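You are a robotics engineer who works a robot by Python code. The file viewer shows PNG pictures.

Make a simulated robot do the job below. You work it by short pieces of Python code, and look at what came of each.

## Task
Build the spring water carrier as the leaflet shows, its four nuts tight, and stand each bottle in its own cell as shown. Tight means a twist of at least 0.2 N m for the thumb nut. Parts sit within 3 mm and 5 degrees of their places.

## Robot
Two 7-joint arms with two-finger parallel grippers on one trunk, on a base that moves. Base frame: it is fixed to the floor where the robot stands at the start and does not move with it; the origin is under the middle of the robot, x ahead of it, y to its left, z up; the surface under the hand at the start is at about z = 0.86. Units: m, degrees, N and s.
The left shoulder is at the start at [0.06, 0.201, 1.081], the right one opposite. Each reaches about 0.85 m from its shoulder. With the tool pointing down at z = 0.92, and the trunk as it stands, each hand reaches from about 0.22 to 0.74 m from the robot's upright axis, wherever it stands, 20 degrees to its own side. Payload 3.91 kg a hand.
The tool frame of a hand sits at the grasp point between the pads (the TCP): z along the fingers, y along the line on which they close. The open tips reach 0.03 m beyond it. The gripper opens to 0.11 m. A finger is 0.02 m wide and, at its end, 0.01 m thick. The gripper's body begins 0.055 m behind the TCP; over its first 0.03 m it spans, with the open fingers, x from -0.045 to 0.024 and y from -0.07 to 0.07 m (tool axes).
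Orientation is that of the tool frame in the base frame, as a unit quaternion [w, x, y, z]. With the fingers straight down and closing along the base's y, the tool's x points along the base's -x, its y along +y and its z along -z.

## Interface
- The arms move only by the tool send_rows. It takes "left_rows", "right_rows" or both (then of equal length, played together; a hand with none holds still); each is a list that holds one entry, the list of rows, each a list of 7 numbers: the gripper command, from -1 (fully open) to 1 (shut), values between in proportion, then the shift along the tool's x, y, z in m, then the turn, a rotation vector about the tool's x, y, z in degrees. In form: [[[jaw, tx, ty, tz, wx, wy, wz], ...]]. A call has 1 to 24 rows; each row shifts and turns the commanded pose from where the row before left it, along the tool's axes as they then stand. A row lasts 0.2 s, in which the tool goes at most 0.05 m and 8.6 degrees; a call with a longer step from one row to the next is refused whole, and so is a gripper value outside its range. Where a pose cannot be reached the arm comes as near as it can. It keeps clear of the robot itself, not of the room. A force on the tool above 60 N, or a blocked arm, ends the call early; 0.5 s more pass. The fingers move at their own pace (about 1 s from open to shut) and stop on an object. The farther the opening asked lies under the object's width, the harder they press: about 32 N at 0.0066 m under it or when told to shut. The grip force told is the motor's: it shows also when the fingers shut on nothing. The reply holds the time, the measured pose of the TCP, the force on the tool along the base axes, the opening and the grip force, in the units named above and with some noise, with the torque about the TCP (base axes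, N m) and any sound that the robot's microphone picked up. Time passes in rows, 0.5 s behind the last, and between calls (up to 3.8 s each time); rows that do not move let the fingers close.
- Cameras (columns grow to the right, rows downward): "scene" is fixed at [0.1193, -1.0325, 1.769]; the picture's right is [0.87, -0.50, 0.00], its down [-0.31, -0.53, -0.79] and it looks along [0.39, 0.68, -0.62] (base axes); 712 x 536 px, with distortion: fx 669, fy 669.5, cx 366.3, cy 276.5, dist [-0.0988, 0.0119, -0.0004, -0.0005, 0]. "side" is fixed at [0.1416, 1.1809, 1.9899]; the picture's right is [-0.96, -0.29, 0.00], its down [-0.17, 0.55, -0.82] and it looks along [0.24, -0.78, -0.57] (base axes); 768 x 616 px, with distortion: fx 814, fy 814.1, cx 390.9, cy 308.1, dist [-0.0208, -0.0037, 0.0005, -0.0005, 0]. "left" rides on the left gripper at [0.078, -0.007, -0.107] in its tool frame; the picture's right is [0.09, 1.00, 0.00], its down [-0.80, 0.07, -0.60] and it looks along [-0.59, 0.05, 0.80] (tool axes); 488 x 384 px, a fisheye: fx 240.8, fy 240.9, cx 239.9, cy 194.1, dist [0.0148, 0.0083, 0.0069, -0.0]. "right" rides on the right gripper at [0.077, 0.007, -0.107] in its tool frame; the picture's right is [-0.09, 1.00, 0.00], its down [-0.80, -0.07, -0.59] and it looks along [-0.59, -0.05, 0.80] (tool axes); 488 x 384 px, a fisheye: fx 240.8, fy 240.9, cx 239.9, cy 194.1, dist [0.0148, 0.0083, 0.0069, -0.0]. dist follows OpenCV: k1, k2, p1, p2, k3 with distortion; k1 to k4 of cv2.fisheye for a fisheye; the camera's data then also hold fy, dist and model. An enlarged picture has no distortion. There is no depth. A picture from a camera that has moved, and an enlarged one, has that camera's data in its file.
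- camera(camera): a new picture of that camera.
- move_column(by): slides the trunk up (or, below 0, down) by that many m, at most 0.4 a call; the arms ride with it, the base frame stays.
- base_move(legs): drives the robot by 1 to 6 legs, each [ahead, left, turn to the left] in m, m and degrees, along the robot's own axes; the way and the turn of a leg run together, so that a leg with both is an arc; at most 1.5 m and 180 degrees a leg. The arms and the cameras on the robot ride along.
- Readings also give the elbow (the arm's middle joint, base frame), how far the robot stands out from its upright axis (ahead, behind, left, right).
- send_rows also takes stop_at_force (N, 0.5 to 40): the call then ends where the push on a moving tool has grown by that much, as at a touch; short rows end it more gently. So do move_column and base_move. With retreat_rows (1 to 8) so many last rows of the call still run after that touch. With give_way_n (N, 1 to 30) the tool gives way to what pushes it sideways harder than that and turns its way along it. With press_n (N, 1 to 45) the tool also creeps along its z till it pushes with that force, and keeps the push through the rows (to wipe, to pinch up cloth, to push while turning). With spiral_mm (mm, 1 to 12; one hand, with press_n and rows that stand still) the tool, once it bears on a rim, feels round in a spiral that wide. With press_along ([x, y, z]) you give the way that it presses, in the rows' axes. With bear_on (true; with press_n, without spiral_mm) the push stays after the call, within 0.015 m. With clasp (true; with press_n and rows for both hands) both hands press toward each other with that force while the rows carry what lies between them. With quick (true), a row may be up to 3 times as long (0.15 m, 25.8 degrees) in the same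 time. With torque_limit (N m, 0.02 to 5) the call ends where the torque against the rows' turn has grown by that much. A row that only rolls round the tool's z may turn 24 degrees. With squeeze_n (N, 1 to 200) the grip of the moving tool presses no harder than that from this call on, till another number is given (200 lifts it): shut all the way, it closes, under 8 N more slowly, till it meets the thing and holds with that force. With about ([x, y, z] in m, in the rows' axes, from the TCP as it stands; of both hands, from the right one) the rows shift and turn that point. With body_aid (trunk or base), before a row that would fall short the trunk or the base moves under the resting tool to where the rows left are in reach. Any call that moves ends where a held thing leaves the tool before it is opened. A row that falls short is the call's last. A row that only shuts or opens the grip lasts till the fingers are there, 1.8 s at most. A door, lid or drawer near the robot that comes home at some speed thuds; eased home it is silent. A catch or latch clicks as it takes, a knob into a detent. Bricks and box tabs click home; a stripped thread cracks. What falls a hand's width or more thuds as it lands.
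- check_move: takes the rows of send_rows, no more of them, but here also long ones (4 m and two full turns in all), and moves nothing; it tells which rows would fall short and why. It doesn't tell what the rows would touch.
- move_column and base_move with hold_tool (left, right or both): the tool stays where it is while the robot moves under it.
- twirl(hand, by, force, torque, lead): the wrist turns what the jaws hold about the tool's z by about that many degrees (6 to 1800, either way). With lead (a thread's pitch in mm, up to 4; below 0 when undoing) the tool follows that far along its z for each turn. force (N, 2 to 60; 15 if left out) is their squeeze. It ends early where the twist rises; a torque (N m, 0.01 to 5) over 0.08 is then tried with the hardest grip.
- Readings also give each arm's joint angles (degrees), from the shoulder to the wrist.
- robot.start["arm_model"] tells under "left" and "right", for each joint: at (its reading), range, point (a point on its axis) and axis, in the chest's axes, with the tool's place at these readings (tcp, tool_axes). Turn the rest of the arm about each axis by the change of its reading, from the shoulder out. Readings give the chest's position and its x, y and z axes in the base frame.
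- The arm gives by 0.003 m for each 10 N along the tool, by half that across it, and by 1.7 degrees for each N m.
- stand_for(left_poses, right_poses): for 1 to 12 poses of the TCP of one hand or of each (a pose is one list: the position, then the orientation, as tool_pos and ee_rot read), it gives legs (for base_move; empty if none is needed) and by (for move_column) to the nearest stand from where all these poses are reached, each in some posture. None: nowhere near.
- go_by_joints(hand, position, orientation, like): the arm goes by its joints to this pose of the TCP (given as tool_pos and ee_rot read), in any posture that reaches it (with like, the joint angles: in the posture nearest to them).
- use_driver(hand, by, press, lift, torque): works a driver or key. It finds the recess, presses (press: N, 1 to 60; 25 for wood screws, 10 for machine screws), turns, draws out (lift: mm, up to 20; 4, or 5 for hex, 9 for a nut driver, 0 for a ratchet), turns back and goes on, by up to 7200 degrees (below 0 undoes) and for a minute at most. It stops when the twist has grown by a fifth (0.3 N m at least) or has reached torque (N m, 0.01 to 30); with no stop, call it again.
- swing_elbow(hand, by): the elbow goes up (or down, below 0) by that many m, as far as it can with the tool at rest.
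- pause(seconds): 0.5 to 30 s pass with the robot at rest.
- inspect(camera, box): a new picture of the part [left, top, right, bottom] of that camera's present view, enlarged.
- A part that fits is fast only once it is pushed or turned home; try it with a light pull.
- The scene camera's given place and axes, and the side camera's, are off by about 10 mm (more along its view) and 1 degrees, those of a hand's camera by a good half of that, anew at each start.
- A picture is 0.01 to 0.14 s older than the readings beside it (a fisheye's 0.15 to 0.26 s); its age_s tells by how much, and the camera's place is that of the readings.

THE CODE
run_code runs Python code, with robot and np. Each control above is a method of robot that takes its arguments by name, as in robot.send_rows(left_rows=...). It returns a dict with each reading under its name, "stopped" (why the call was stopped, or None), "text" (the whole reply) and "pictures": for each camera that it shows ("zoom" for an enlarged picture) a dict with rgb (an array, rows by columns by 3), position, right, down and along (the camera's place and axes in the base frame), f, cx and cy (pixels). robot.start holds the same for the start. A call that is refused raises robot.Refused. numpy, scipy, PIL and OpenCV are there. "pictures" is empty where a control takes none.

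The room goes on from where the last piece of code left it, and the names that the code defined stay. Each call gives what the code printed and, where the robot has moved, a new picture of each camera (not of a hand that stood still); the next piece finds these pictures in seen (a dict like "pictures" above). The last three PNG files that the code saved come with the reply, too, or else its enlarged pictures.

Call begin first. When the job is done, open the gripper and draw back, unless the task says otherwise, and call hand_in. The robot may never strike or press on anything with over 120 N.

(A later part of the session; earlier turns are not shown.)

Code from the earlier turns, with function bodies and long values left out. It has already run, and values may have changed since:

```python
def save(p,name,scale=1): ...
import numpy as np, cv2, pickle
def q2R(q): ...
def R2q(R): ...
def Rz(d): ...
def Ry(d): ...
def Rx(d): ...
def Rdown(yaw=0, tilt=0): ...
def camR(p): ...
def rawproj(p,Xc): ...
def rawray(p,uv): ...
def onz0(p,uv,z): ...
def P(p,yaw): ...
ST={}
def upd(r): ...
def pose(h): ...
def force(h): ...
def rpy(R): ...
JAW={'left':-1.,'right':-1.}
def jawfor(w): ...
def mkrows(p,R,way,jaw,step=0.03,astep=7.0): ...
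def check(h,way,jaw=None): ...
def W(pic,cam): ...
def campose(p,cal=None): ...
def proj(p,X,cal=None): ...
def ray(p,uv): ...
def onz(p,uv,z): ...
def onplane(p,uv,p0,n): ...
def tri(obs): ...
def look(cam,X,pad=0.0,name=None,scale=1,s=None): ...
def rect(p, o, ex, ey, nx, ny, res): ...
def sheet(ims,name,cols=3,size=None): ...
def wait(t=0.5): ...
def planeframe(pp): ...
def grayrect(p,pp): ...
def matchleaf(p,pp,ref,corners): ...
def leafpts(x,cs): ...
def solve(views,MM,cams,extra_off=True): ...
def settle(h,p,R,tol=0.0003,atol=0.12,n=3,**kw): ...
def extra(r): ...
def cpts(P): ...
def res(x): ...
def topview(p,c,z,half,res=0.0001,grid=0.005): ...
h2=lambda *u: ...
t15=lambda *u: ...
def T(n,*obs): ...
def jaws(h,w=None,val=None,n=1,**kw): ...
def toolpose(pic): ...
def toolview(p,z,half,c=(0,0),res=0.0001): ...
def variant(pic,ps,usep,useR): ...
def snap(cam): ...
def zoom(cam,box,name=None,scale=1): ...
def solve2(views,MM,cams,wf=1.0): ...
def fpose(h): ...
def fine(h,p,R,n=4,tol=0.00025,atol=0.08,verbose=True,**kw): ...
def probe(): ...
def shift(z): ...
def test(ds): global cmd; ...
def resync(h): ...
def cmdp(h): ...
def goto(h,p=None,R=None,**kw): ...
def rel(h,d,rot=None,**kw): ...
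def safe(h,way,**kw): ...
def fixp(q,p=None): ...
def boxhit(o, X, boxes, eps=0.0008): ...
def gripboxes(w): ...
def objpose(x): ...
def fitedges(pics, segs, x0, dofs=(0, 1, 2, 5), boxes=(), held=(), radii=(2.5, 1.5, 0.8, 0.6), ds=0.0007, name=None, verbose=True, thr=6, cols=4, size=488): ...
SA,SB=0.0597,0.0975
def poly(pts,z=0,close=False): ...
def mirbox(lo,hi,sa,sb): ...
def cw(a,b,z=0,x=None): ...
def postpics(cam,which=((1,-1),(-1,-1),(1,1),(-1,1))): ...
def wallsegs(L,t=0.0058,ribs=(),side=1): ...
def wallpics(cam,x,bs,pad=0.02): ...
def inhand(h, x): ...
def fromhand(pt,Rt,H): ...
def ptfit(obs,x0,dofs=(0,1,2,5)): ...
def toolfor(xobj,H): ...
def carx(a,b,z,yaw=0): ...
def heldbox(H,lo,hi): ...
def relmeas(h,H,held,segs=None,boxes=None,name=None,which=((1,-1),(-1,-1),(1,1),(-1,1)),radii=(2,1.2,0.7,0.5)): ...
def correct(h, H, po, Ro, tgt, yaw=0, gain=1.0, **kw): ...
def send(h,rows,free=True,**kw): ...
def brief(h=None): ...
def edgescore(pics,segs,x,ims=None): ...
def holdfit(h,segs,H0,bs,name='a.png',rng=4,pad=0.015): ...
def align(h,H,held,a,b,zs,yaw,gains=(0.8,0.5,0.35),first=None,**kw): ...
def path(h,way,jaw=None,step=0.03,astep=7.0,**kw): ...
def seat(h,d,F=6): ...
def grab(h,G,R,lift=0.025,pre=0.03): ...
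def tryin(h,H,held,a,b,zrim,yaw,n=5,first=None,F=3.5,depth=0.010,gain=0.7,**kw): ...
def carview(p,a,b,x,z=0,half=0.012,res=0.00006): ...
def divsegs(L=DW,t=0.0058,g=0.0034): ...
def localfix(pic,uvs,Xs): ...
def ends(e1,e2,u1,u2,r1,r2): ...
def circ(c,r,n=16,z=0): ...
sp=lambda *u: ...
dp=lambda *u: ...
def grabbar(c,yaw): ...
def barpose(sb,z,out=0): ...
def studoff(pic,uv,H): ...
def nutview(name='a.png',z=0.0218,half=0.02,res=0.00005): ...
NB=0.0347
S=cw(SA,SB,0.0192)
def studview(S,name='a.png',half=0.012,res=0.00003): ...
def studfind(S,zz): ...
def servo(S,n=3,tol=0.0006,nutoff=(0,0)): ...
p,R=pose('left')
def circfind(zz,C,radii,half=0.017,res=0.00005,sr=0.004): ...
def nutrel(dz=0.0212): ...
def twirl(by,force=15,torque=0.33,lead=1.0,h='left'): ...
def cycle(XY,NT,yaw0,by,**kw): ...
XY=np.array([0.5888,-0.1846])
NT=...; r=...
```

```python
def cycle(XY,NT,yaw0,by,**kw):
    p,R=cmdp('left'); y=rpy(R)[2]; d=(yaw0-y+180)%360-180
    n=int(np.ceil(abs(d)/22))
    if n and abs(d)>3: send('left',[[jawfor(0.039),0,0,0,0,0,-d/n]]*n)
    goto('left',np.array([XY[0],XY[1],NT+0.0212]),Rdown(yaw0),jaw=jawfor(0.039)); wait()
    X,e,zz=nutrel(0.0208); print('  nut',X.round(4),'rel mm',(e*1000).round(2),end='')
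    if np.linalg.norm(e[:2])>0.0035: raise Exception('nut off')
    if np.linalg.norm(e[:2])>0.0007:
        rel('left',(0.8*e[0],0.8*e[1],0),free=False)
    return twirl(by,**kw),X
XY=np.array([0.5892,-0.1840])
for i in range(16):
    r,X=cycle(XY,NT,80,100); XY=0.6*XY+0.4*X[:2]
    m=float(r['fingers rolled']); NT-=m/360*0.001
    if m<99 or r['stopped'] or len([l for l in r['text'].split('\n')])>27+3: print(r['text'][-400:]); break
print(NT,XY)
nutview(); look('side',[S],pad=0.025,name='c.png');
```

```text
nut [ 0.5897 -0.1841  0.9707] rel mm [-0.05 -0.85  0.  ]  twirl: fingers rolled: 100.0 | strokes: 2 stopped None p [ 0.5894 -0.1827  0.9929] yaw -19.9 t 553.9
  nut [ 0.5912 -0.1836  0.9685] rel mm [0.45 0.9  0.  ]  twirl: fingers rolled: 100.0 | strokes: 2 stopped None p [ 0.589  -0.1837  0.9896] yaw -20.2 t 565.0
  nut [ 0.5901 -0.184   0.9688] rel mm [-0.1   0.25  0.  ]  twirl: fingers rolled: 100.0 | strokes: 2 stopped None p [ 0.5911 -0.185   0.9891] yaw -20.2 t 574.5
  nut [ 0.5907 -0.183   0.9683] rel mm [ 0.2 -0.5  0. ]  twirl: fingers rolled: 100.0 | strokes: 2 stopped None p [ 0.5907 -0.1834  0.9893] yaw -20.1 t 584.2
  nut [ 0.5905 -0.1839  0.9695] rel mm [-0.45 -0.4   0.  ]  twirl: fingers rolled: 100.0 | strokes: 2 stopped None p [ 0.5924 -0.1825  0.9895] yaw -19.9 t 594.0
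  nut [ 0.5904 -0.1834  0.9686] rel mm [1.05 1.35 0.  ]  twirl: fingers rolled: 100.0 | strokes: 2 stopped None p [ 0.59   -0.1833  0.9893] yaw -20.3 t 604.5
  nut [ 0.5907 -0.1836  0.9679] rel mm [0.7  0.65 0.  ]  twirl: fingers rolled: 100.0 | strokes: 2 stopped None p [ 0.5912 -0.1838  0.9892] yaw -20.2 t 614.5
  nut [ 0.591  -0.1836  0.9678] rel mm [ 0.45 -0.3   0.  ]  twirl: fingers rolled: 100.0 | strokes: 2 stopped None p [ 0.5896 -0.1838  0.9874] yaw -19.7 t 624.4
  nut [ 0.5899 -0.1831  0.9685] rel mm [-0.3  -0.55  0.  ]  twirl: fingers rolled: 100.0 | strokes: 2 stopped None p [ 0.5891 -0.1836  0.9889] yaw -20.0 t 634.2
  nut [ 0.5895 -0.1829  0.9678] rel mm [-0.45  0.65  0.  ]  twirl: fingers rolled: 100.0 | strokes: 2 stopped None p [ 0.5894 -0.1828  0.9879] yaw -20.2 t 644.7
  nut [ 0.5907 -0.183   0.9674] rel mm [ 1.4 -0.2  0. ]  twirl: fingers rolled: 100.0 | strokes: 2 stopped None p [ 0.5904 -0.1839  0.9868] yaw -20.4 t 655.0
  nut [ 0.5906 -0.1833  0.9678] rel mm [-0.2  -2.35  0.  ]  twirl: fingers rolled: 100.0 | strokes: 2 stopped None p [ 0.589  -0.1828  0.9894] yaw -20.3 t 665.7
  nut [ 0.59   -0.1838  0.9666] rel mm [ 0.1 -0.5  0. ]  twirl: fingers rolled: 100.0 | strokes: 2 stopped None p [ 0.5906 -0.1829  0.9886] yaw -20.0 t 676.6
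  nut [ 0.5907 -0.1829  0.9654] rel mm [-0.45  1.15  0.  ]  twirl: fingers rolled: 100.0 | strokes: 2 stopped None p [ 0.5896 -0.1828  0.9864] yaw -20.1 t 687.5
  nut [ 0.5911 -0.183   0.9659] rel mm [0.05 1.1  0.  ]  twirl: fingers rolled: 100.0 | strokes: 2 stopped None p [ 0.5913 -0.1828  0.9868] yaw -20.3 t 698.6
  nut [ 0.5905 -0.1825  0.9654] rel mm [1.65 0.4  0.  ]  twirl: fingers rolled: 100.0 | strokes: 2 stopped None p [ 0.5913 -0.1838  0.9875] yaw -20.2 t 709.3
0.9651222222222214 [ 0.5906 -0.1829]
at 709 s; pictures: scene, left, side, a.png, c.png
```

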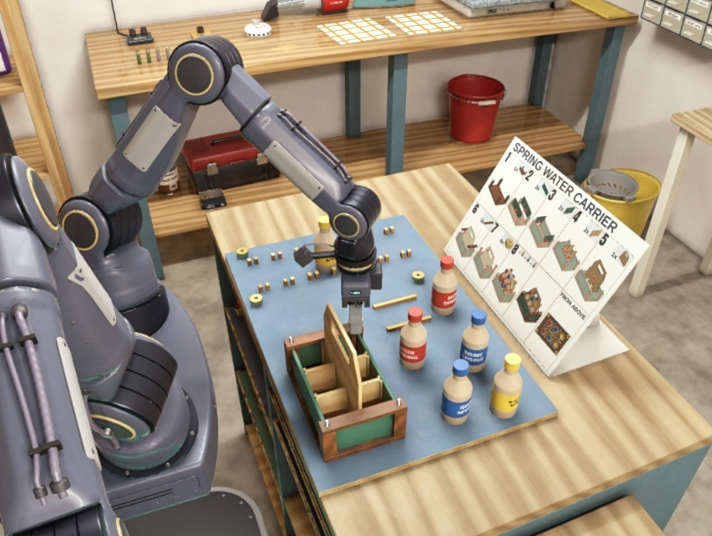

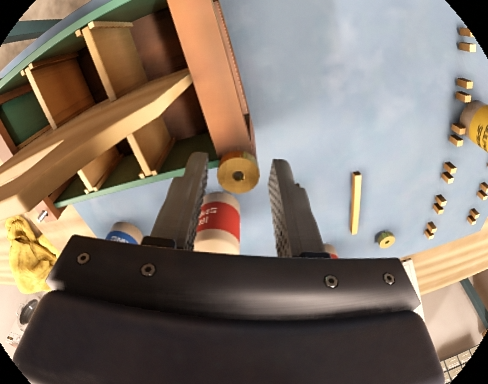

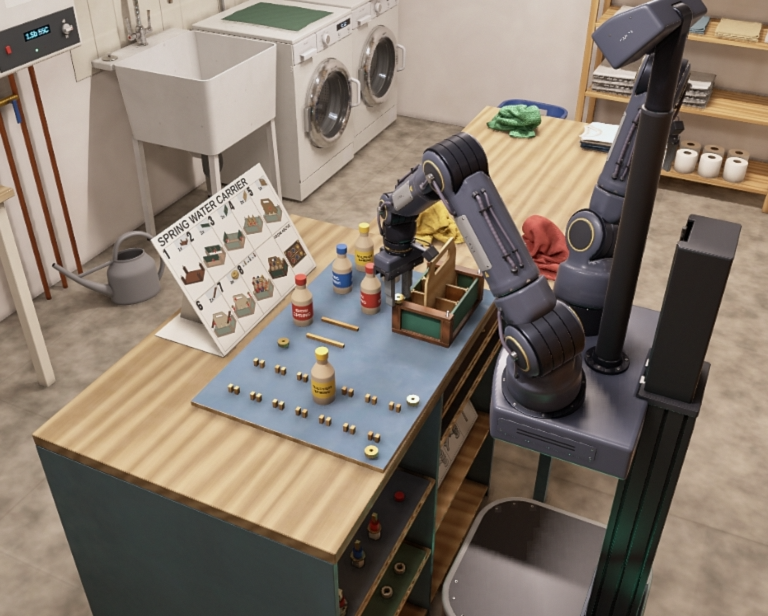

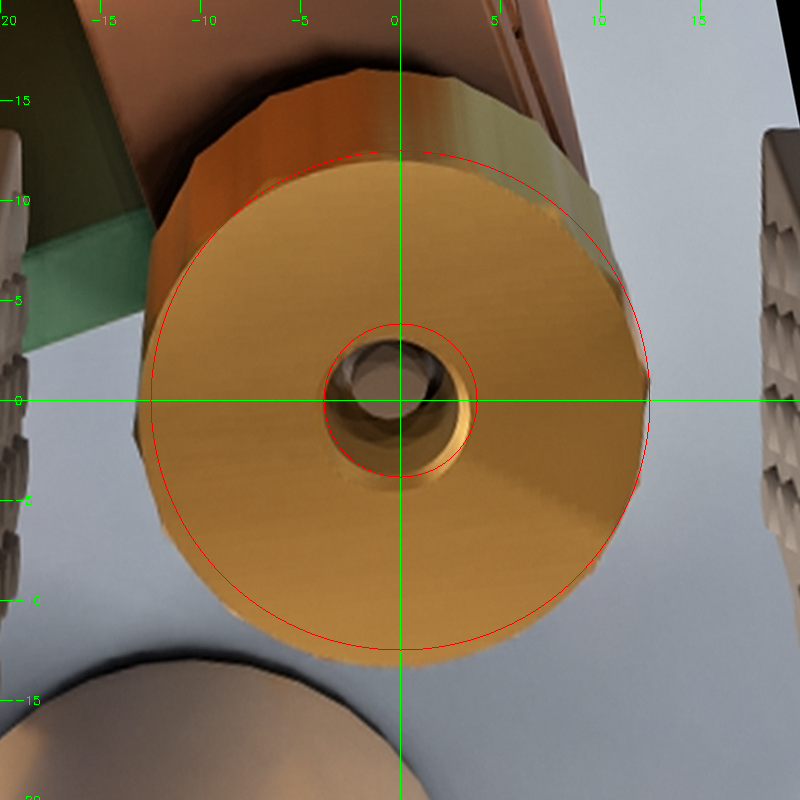

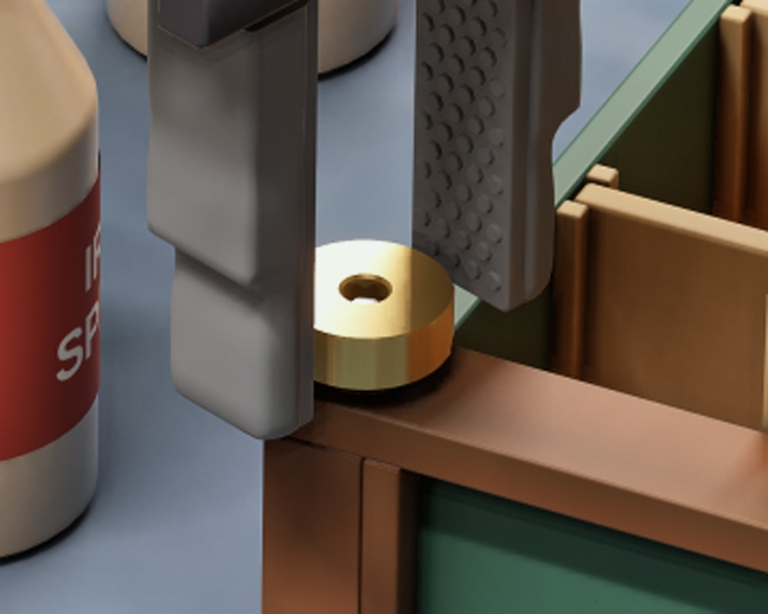

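```python
NT=0.9662
for i in range(3):
    r,X=cycle(XY,NT,80,100); XY=0.6*XY+0.4*X[:2]
    m=float(r['fingers rolled']); NT-=m/360*0.0007
    if m<99 or r['stopped'] or len([l for l in r['text'].split('\n')])>27+3: print(r['text'][-400:]); break
print(NT,XY)
nutview(); look('side',[S],pad=0.025,name='c.png');
```

```text
nut [ 0.5912 -0.1824  0.9651] rel mm [ 0.95 -0.9   0.  ]  twirl: fingers rolled: 100.0 | strokes: 2 stopped None p [ 0.591  -0.1828  0.9863] yaw -20.1 t 719.8
  nut [ 0.5914 -0.1832  0.9679] rel mm [-0.1 -0.9  0. ]  twirl: fingers rolled: 100.0 | strokes: 2 stopped None p [ 0.5908 -0.183   0.9883] yaw -19.9 t 730.5
  nut [ 0.5921 -0.1833  0.9664] rel mm [-0.6   0.05  0.  ]  twirl: fingers rolled: 100.0 | strokes: 2 stopped None p [ 0.5922 -0.1834  0.9854] yaw -20.0 t 741.5
0.9656166666666665 [ 0.5915 -0.1831]
at 742 s; pictures: scene, side, a.png, c.png
```

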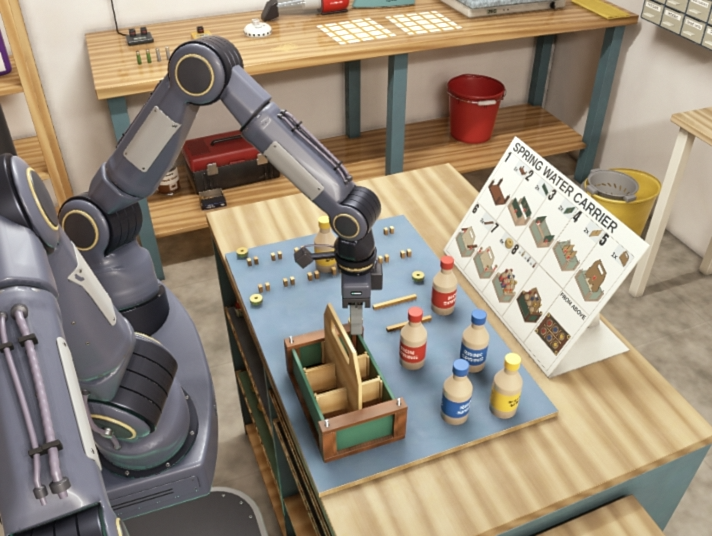

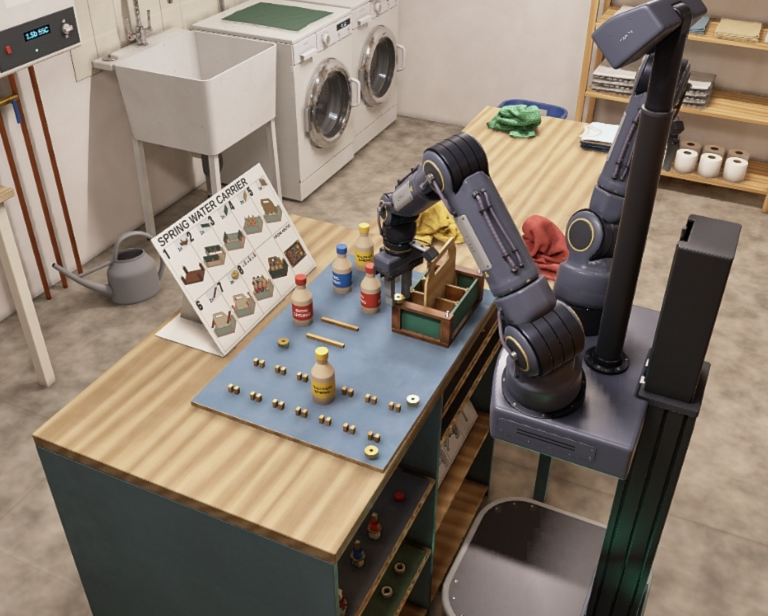

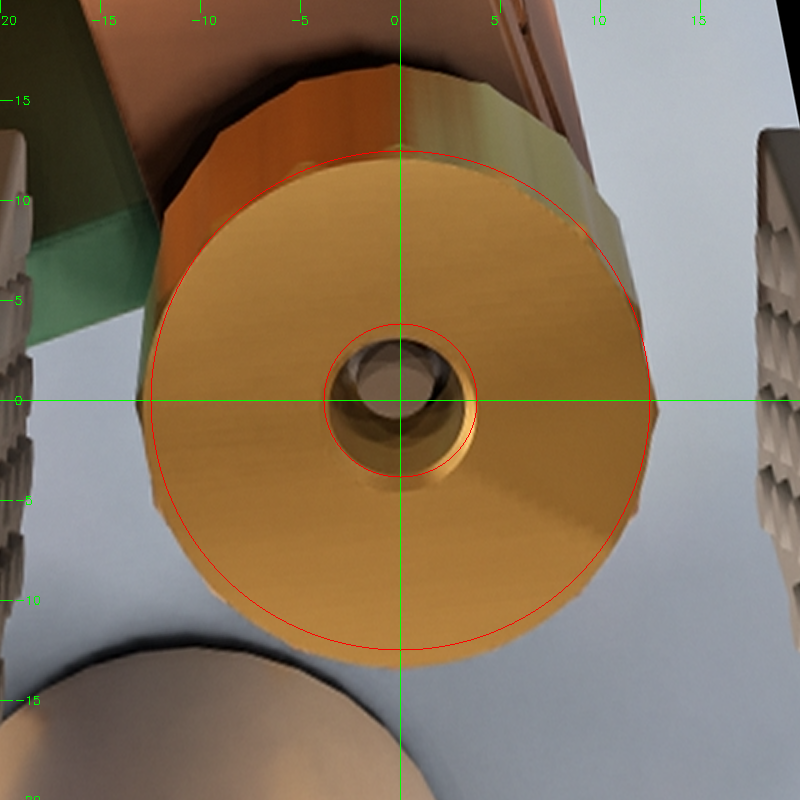

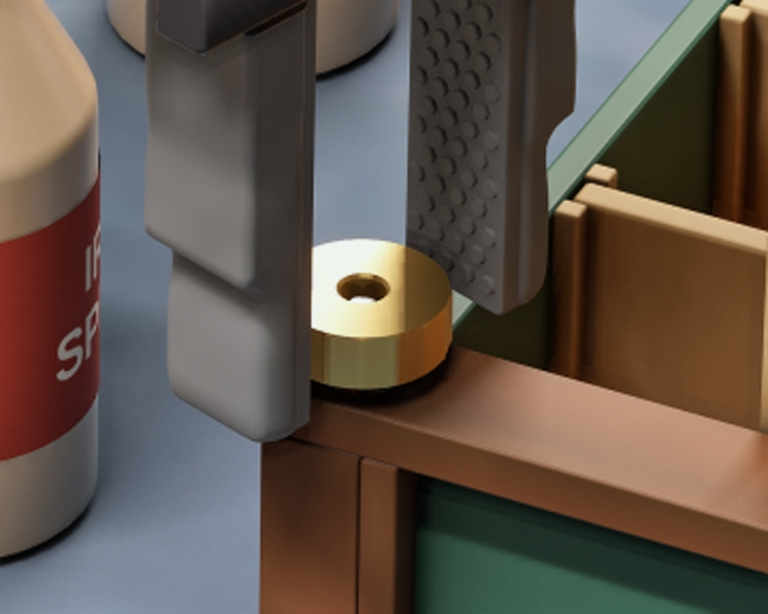

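```python
def mT(h='left',n=4):
    Fs=[];Ts=[]
    for i in range(n):
        wait(0.5); F,Tq=force(h); Fs.append(F); Ts.append(Tq)
    return np.mean(Fs,0),np.mean(Ts,0)
def centre(XY,NT,yaw0,tol=0.0006):
    p,R=cmdp('left'); y=rpy(R)[2]; d=(yaw0-y+180)%360-180
    n=int(np.ceil(abs(d)/22))
    if n and abs(d)>3: send('left',[[jawfor(0.039),0,0,0,0,0,-d/n]]*n)
    goto('left',np.array([XY[0],XY[1],NT+0.0212]),Rdown(yaw0),jaw=jawfor(0.039)); wait()
    for i in range(3):
        X,e,zz=nutrel(0.0208); print('  nut',X.round(4),'rel mm',(e*1000).round(2))
        if np.linalg.norm(e[:2])>0.0035: raise Exception('nut off')
        if np.linalg.norm(e[:2])<tol: break
        rel('left',(0.8*e[0],0.8*e[1],0),free=False); wait()
    return X
X=centre(XY,0.9656,45)
F0,T0=mT(); print('free',F0,T0)
send('left',[[1,0,0,0,0,0,0]],squeeze_n=200); F,Tq=mT(n=2); print('gripped',F,Tq,ST['left_gripper_width'],ST['left_finger_force'])
for i in range(12):
    r=send('left',[[1,0,0,0,0,0,1.0]]*2,free=False); F,Tq=mT(n=3)
    print(i,'yaw',rpy(pose('left')[1])[2].round(1),'F',F.round(1),'T',(Tq-T0).round(3),'w',ST['left_gripper_width'])
    if abs(Tq[2]-T0[2])>0.32: break
nutview(); look('side',[S],pad=0.025,name='c.png');
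```

```text
nut [ 0.592  -0.184   0.9668] rel mm [ 0.9  -0.65  0.  ]
  nut [ 0.5919 -0.184   0.9668] rel mm [ 0.95 -0.65  0.  ]
  nut [ 0.5915 -0.1842  0.9664] rel mm [-0.35  0.05  0.  ]
free [-0.1151 -0.2447  0.175 ] [ 0.0063  0.0085 -0.0025]
gripped [-1.2812 -0.8992  0.    ] [ 0.0413  0.0618 -0.025 ] 0.0242 32.2
0 yaw 43.0 F [0.3 0.3 0.2] T [ 0.006  0.024 -0.044] w 0.0242
1 yaw 41.0 F [-1.  -0.9  0. ] T [-0.027  0.042 -0.038] w 0.0236
2 yaw 39.0 F [ 1.4  2.3 -0. ] T [ 0.045 -0.038 -0.054] w 0.0232
3 yaw 37.0 F [ 1.3  1.6 -0.3] T [ 0.019 -0.042  0.066] w 0.0233
4 yaw 35.0 F [ 1.1  0.5 -0.8] T [-0.026 -0.015  0.089] w 0.0233
5 yaw 33.2 F [ 0.5 -0.9  0. ] T [0.01  0.021 0.132] w 0.0233
6 yaw 31.1 F [ 1.2  1.3 -0.1] T [ 0.015 -0.063  0.119] w 0.0233
7 yaw 28.9 F [-0.7 -1.1 -0.7] T [-0.052  0.049  0.056] w 0.0233
8 yaw 27.3 F [2.4 2.6 0.2] T [-0.044 -0.007  0.069] w 0.0233
9 yaw 25.4 F [2.5 1.8 0.5] T [-0.054  0.015  0.089] w 0.0233
10 yaw 23.0 F [ 2.3  2.1 -0.7] T [-0.051 -0.005  0.106] w 0.0233
11 yaw 21.1 F [2.2 1.8 0.1] T [-0.091 -0.008  0.099] w 0.0233
at 778 s; pictures: scene, left, side, a.png, c.png
```

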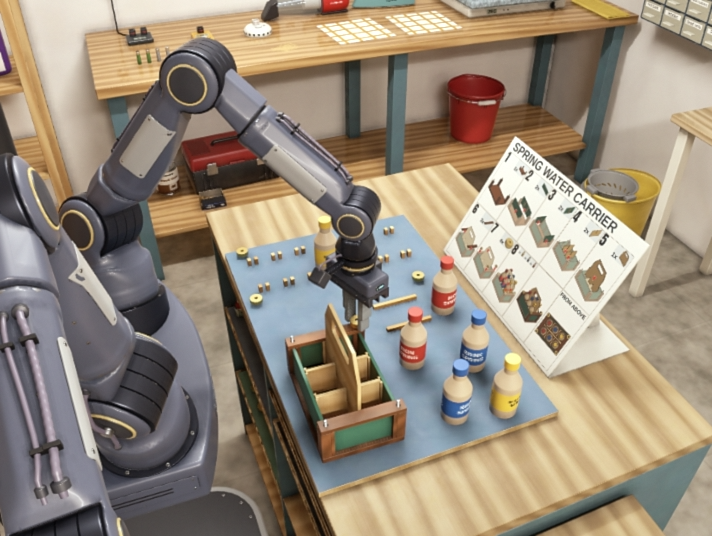

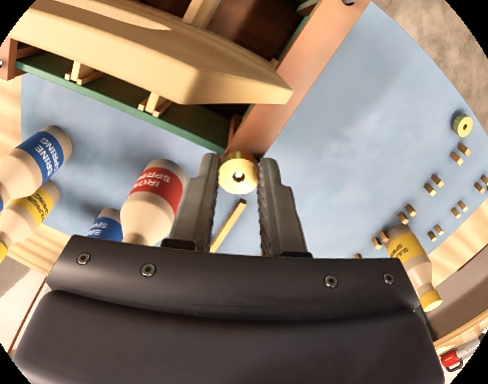

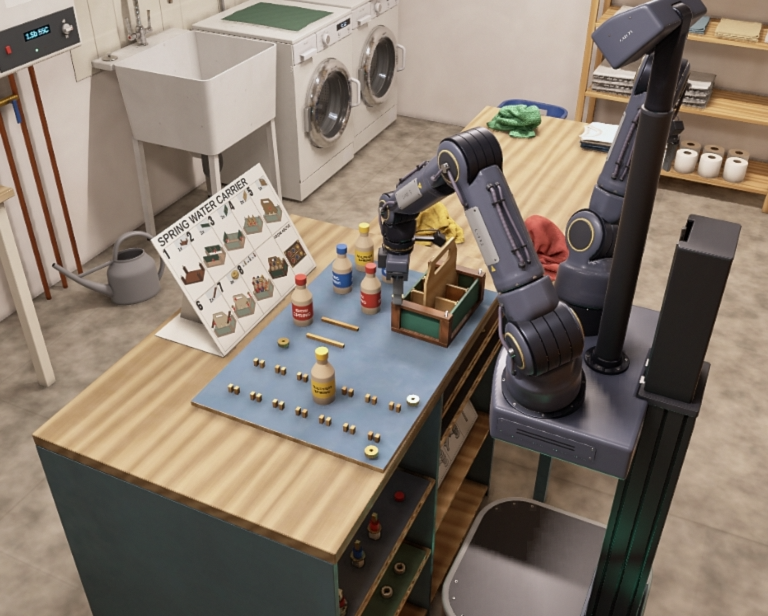

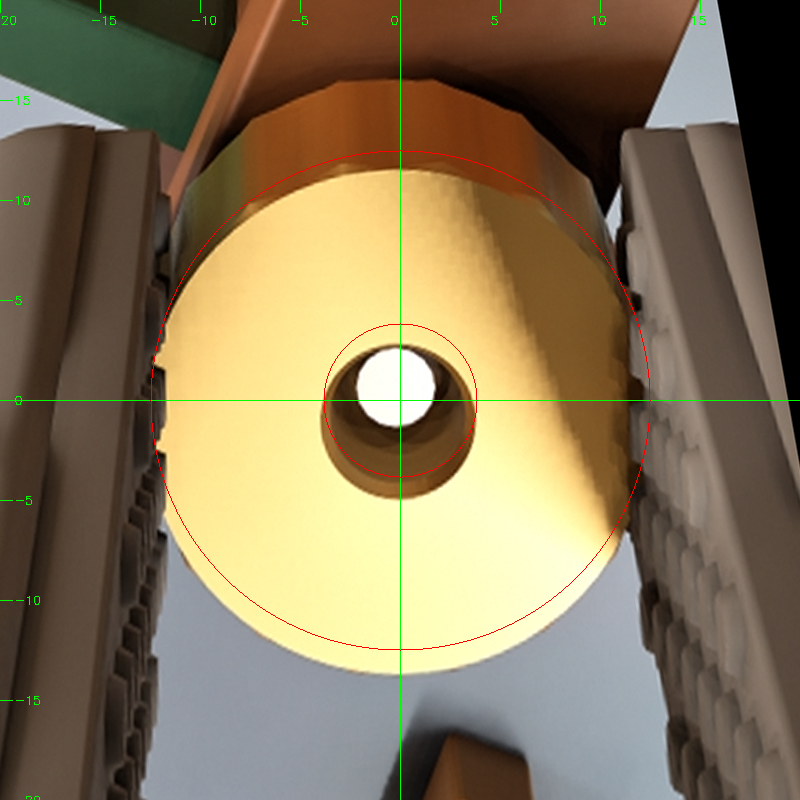

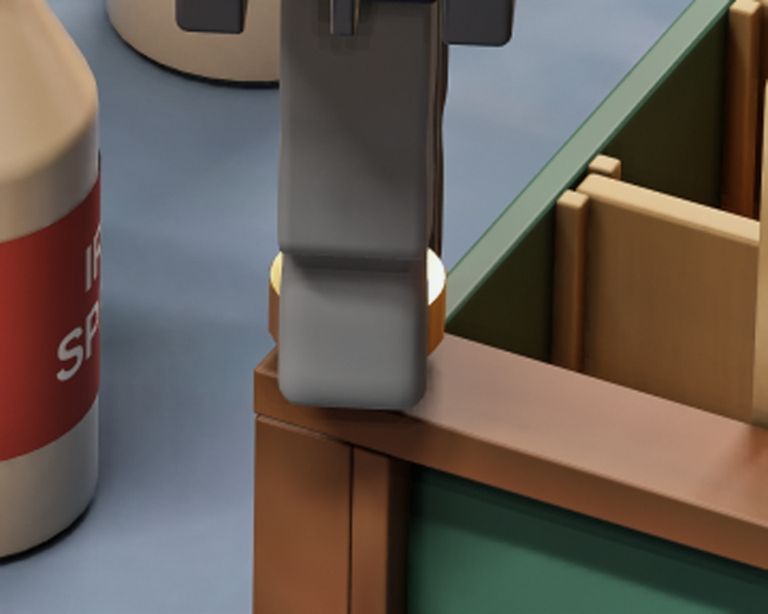

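```python
brief('left'); print(cmdp('left')[0])
ims=[]
for cam,(a,b) in [('scene',(-SA,-SB)),('scene',(SA,-SB)),('scene',(-SA,SB)),('side',(-SA,SB)),('side',(-SA,-SB)),('left',(-SA,SB))]:
    Sx=cw(a,b,0.0192); zz=look(cam,[Sx],pad=0.02)
    im=topview(zz,Sx,Sx[2],0.012,res=0.00006,grid=0.004).copy(); cv2.drawMarker(im,(200,200),(255,0,0),cv2.MARKER_CROSS,14,1); ims.append(im)
sheet(ims,'a.png',3,400)
```

```text
left p [ 0.5932 -0.1846  0.9879] rpy [-0.01 -0.11 21.13] F [ 2.3  2.1 -0.6] T [-0.06  0.01  0.07] w 0.0233 gf 32.1
[ 0.5929 -0.1841  0.9871]
at 778 s; pictures: a.png
```

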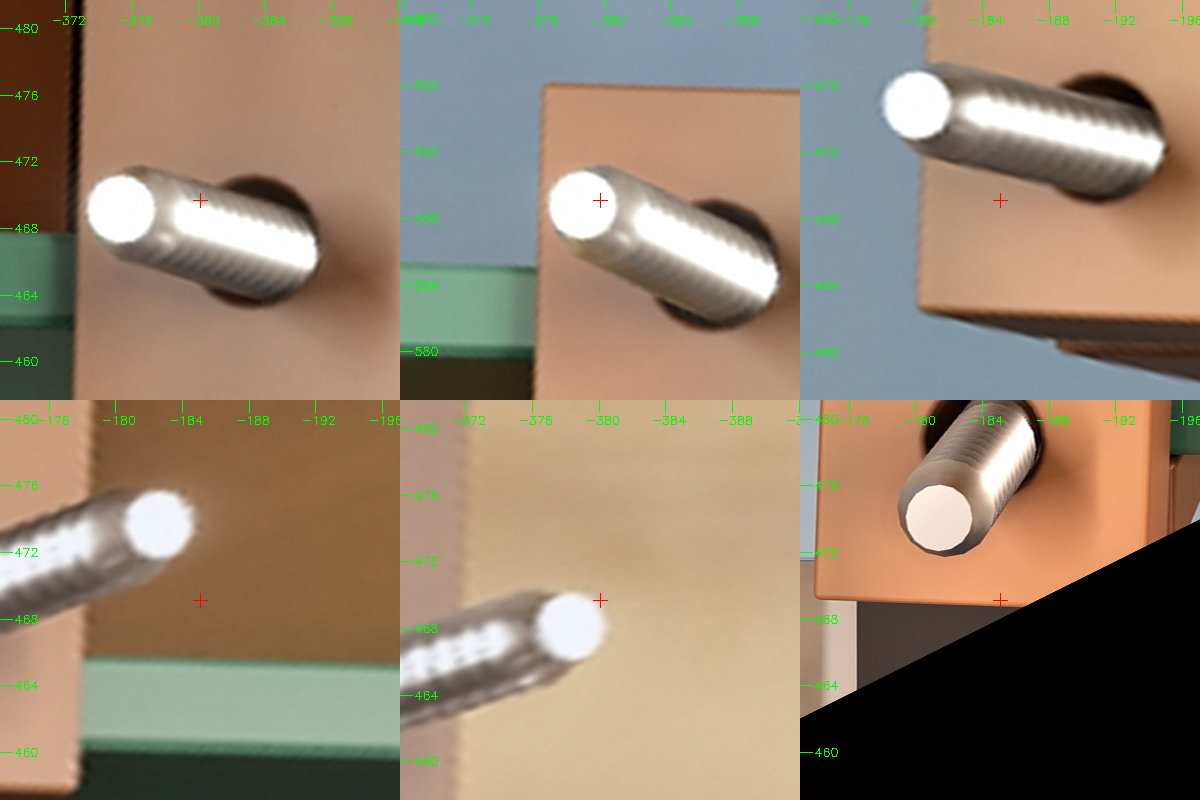

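```python
jaws('left',0.039); wait(); brief('left')
CAR=np.array([0.5313,-0.2803,0.9443,0,0,-1.35]); print(cw(SA,SB,0.0192),cw(-SA,-SB,0.0192))
RH=Rz(-1.35)@Rx(25)@Rdown(0); print(RH[:,2])
tip=cw(-0.022,-0.090,0.008+0.0042); PH=tip-RH[:,2]*0.03; print(PH)
jaws('right',val=1)
way=[(np.array([0.36,-0.58,1.15]),Rz(-20)@Rx(12)@Rdown(0)),(PH+[0,-0.03,0.13],RH),(PH+[0,0,0.025],RH)]
print(check('right',way))
```

```text
left p [ 0.5919 -0.1855  0.9871] rpy [ 0.1  -0.13 21.13] F [-0.6  0.4  0.5] T [0.   0.   0.05] w 0.0392 gf 0.0
[ 0.5933 -0.1842  0.9635] [ 0.4693 -0.3764  0.9635]
[ 0.01    0.4225 -0.9063]
[ 0.5069 -0.3824  0.9837]
every row is in reach
at 782 s; pictures: scene, right, left, side
```

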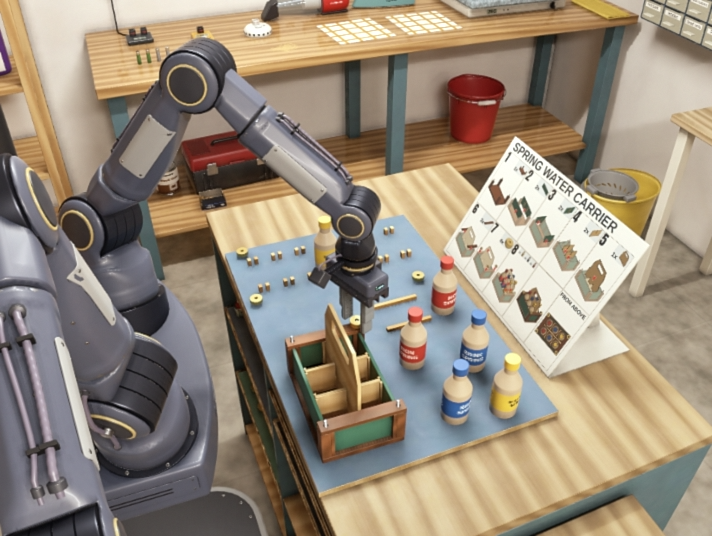

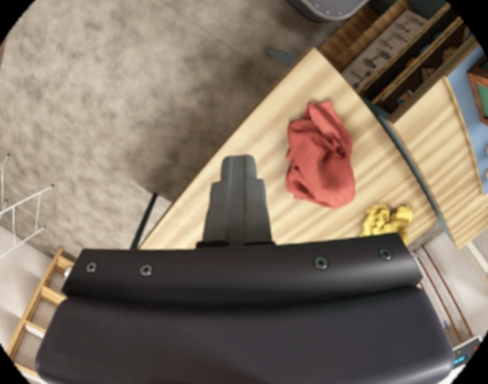

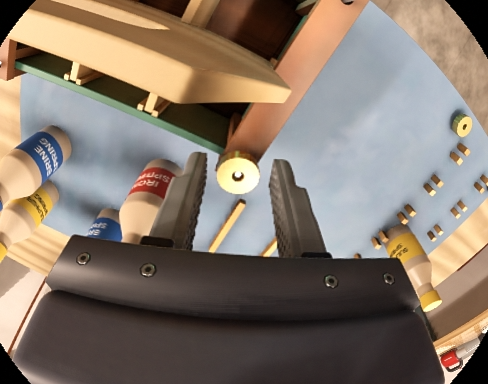

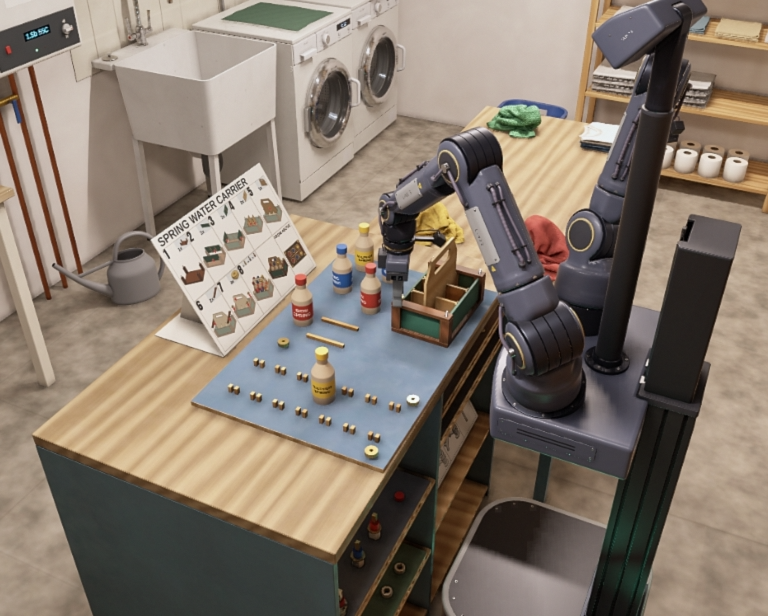

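```python
resync('right')
safe('right',way[:2],step=0.035); brief('right')
r=goto('right',way[2][0],RH,step=0.015,stop_at_force=5); wait(); brief()
look('scene',[tip+[0,0,0.05]],pad=0.09,name='a.png',scale=1.3);
```

```text
right p [ 0.5066 -0.4121  1.1121] rpy [24.79  0.16 -1.33] F [-0.1 -0.8  1.5] T [-0.02  0.01 -0.01] w 0.0 gf 23.9
left p [ 0.5924 -0.1853  0.9874] rpy [ 0.1  -0.13 21.13] F [ 0.1 -0.3  0.3] T [-0.02  0.03 -0.01] w 0.0392 gf 0.0
right p [ 0.5065 -0.3839  1.0086] rpy [24.79  0.16 -1.33] F [ 0.6 -0.2 -0.1] T [-0.    0.01  0.02] w 0.0 gf 24.5
at 791 s; pictures: scene, right, side, a.png
```

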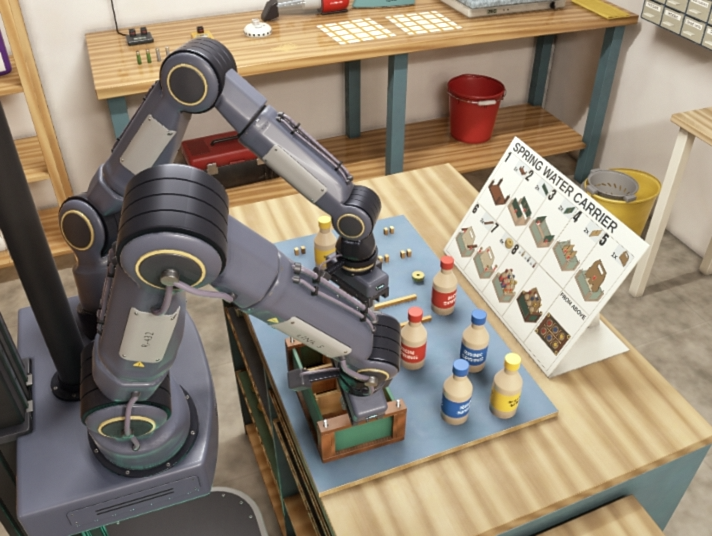

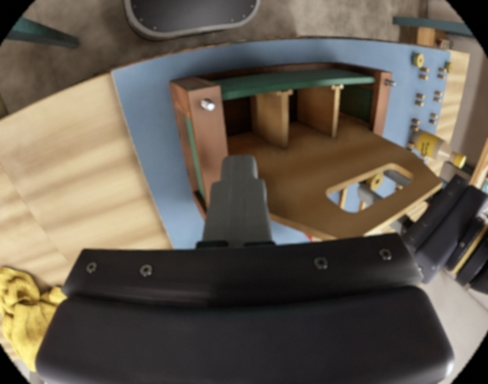

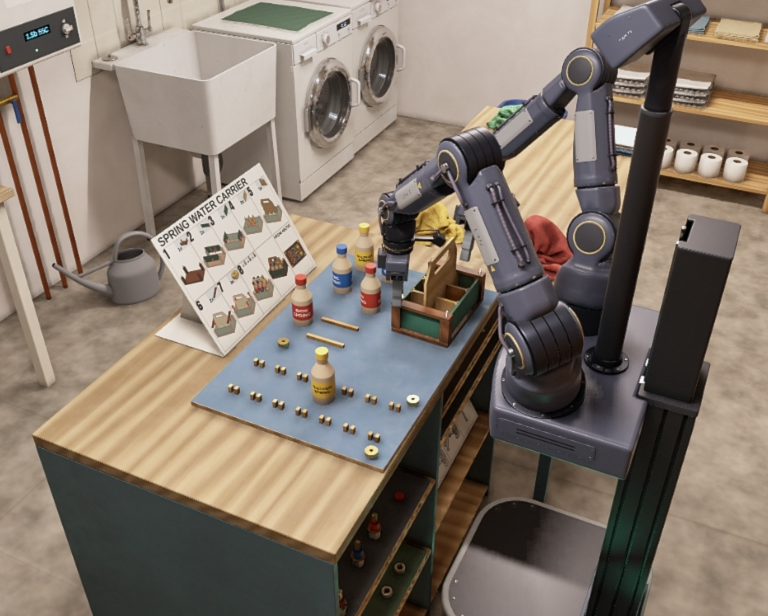

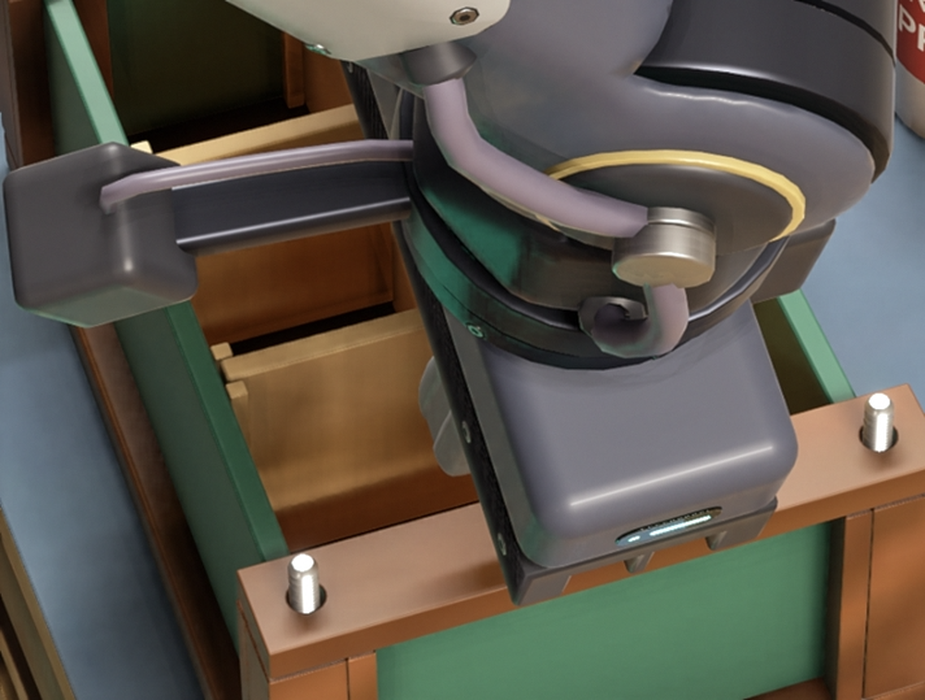

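```python
def bear(h,F=14):
    p,R=pose(h); a=R.T@np.array([0,0,-1.0])
    r=send(h,[[1,0,0,0,0,0,0]]*8,press_n=F,press_along=[float(x) for x in a],bear_on=True); brief(h); return r
r=goto('right',PH+[0,-0.0015,-0.006],RH,step=0.004,stop_at_force=4); brief('right'); print(r['stopped'])
if r['stopped']: bear('right')
wait(); brief()
look('right',[tip],pad=0.05,name='a.png',scale=1.5);
```

```text
STOPPED stopped in row 8 (right hand): the force on the tool changed by as much as was asked; the 
right p [ 0.5074 -0.3852  0.9834] rpy [24.79  0.16 -1.33] F [-1.2 -0.8  0.4] T [-0.02  0.01  0.01] w 0.0 gf 24.4
stopped in row 8 (right hand): the force on the tool changed by as much as was asked; the commanded pose now lies on the row's line, as far along as the tool got
right p [ 0.5074 -0.3852  0.9832] rpy [24.91  0.17 -1.33] F [-1.5 -1.8 14.9] T [0.07 0.02 0.01] w 0.0 gf 23.7
left p [ 0.5921 -0.1854  0.987 ] rpy [ 0.1  -0.13 21.13] F [ 0.   0.5 -0.5] T [-0.02  0.03  0.02] w 0.0392 gf 0.0
right p [ 0.5074 -0.3852  0.9832] rpy [24.91  0.17 -1.33] F [-2.6 -1.5 14. ] T [ 0.    0.04 -0.01] w 0.0 gf 23.5
at 795 s; pictures: scene, right, side, a.png
```

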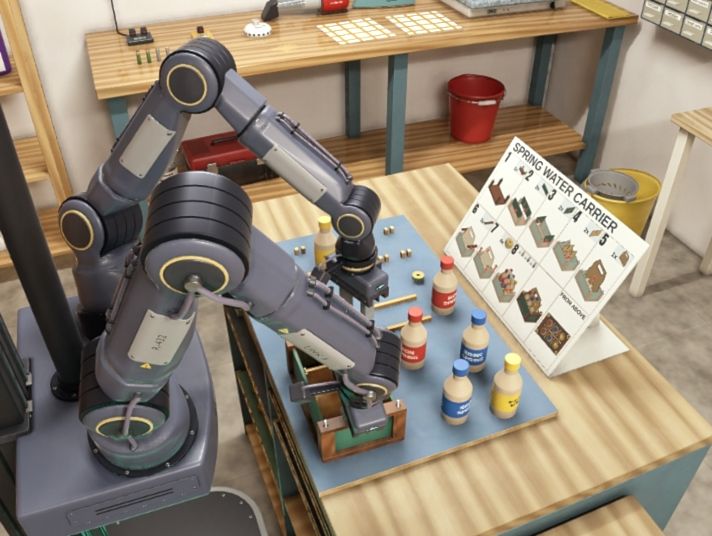

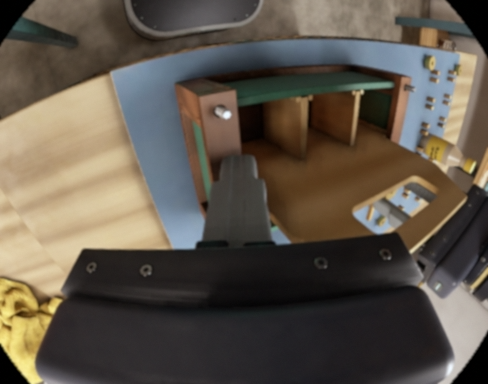

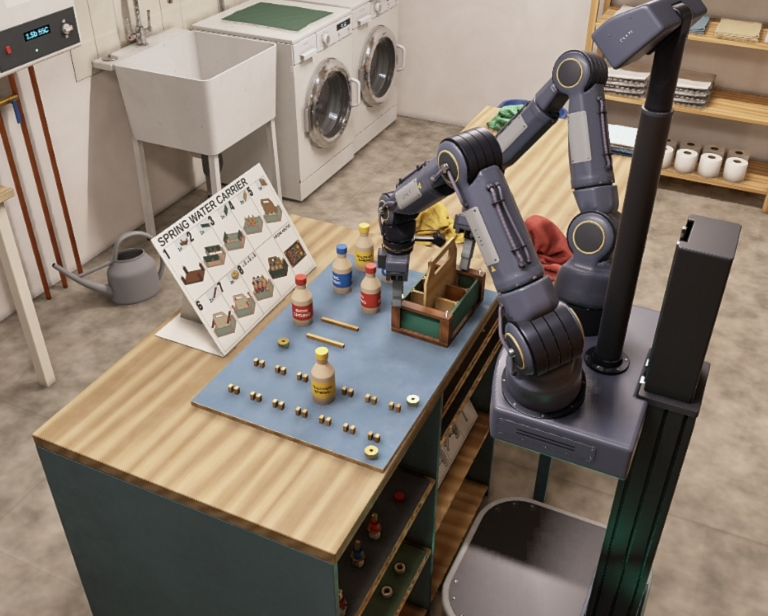

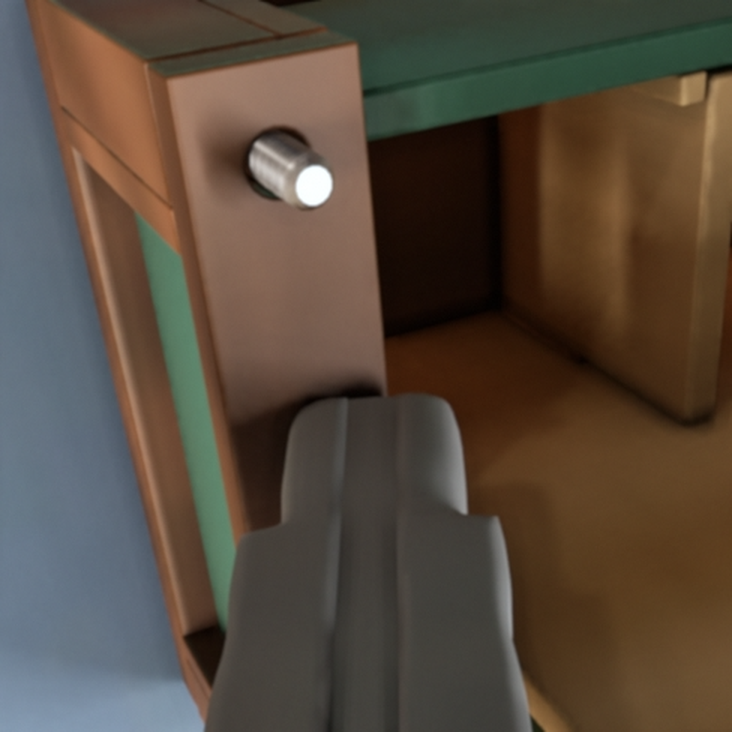

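```python
def tighten(XY,NT,yaw0,span=80,target=0.32,st=3.0):
    X=centre(XY,NT,yaw0)
    F0,T0=mT(n=3); print('free',F0.round(2),T0.round(3))
    send('left',[[1,0,0,0,0,0,0]],squeeze_n=200)
    for i in range(int(span/st)):
        r=send('left',[[1,0,0,0,0,0,st/2]]*2,free=False); F,Tq=mT(n=3)
        print(i,'yaw',rpy(pose('left')[1])[2].round(1),'F',F.round(1),'T',(Tq-T0).round(3),'w',ST['left_gripper_width'],'Fr',force('right')[0].round(1))
        if abs(Tq[2]-T0[2])>target: return True,X
    return False,X
ok,X=tighten(np.array([0.5925,-0.1845]),0.9656,70)
nutview(); look('side',[S],pad=0.025,name='c.png');
```

```text
nut [ 0.5928 -0.1862  0.9663] rel mm [ 0.5 -1.1  0. ]
  nut [ 0.5931 -0.185   0.9671] rel mm [ 0.05 -0.1   0.  ]
free [-0.2   0.21  0.1 ] [ 0.02   0.003 -0.017]
0 yaw 67.3 F [-0.   0.9  2.1] T [-0.007 -0.001  0.103] w 0.0232 Fr [-1.2 -0.9 14. ]
1 yaw 64.3 F [-1.1 -1.3  1.7] T [-0.07  -0.004  0.137] w 0.0232 Fr [-1.3  0.  13.4]
2 yaw 61.2 F [-0.4  1.2  1.8] T [-0.095 -0.021  0.13 ] w 0.0232 Fr [-1.5 -1.  13.4]
3 yaw 58.1 F [0.3 1.2 1.9] T [-0.048 -0.038  0.13 ] w 0.0232 Fr [-2.  -1.  13.4]
4 yaw 55.2 F [0.1 1.3 2.3] T [-0.034 -0.019  0.133] w 0.0232 Fr [-1.7 -1.  13.3]
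5 yaw 52.4 F [-1.9 -2.2 -0.4] T [-0.053 -0.008  0.12 ] w 0.0232 Fr [-2.2  0.3 13.8]
6 yaw 49.1 F [-1.1 -2.   2.1] T [-0.062  0.008  0.143] w 0.0232 Fr [-1.7  0.1 14. ]
7 yaw 46.2 F [-0.   0.9  1.8] T [-0.031  0.005  0.117] w 0.023 Fr [-0.9 -1.5 13. ]
8 yaw 43.2 F [0.4 1.  1.6] T [-0.025 -0.037  0.13 ] w 0.023 Fr [-1.5 -1.  13.4]
9 yaw 40.2 F [2.4 0.2 1.1] T [-0.05  -0.068  0.137] w 0.023 Fr [-0.7 -0.5 13.9]
10 yaw 37.1 F [3.3 0.1 1.5] T [ 0.005 -0.057  0.133] w 0.023 Fr [-1.3 -0.1 13.6]
11 yaw 34.2 F [2.6 0.1 1.3] T [-0.031 -0.065  0.15 ] w 0.023 Fr [-1.8 -0.7 15. ]
12 yaw 31.2 F [2.9 0.  1.8] T [-0.023 -0.047  0.157] w 0.023 Fr [-2.3 -0.1 13.8]
13 yaw 28.2 F [1.  1.3 1.6] T [-0.109 -0.013  0.147] w 0.023 Fr [-0.7 -0.7 13.2]
14 yaw 25.3 F [0.7 1.  1.8] T [-0.025 -0.011  0.137] w 0.0231 Fr [-0.6 -1.1 12.6]
  resync [-0.2  0.4  0.2] [-0.11  0.11  1.19]
15 yaw 22.4 F [0.9 1.  1.3] T [-0.036 -0.009  0.17 ] w 0.023 Fr [-1.2 -1.4 14. ]
16 yaw 19.2 F [-1.6  1.8 -0.6] T [-0.069  0.057  0.15 ] w 0.023 Fr [-0.1 -0.5 13.8]
17 yaw 16.4 F [0.8 1.1 1.3] T [-0.065  0.004  0.16 ] w 0.0231 Fr [-1.3 -1.  12.7]
18 yaw 13.4 F [ 2.5 -0.1  0.9] T [ 0.049 -0.077  0.207] w 0.0236 Fr [-0.8 -0.8 13.9]
19 yaw 10.4 F [-0.5  0.8  1.6] T [0.036 0.009 0.203] w 0.0236 Fr [-1.6 -0.6 13.1]
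20 yaw 7.4 F [-0.6  1.2  1.7] T [ 0.008 -0.006  0.173] w 0.0239 Fr [-0.5 -0.1 13.7]
21 yaw 4.3 F [-0.4 -2.5  1.5] T [-0.057 -0.002  0.207] w 0.024 Fr [-1.1 -0.2 13.6]
22 yaw 1.3 F [0.1 0.6 1.9] T [-0.013 -0.005  0.157] w 0.024 Fr [-0.1 -1.  13.2]
23 yaw -1.7 F [-0.5  1.1  2.1] T [ 0.035 -0.008  0.163] w 0.0246 Fr [-1.1 -0.4 13.3]
24 yaw -4.8 F [0.9 1.1 1.6] T [-0.093  0.016  0.183] w 0.0246 Fr [-1.7 -0.3 14.3]
25 yaw -7.7 F [-0.8 -2.2  1.4] T [-0.064 -0.003  0.16 ] w 0.0247 Fr [-0.8 -0.3 13.6]
at 857 s; pictures: scene, left, side, a.png, c.png
```

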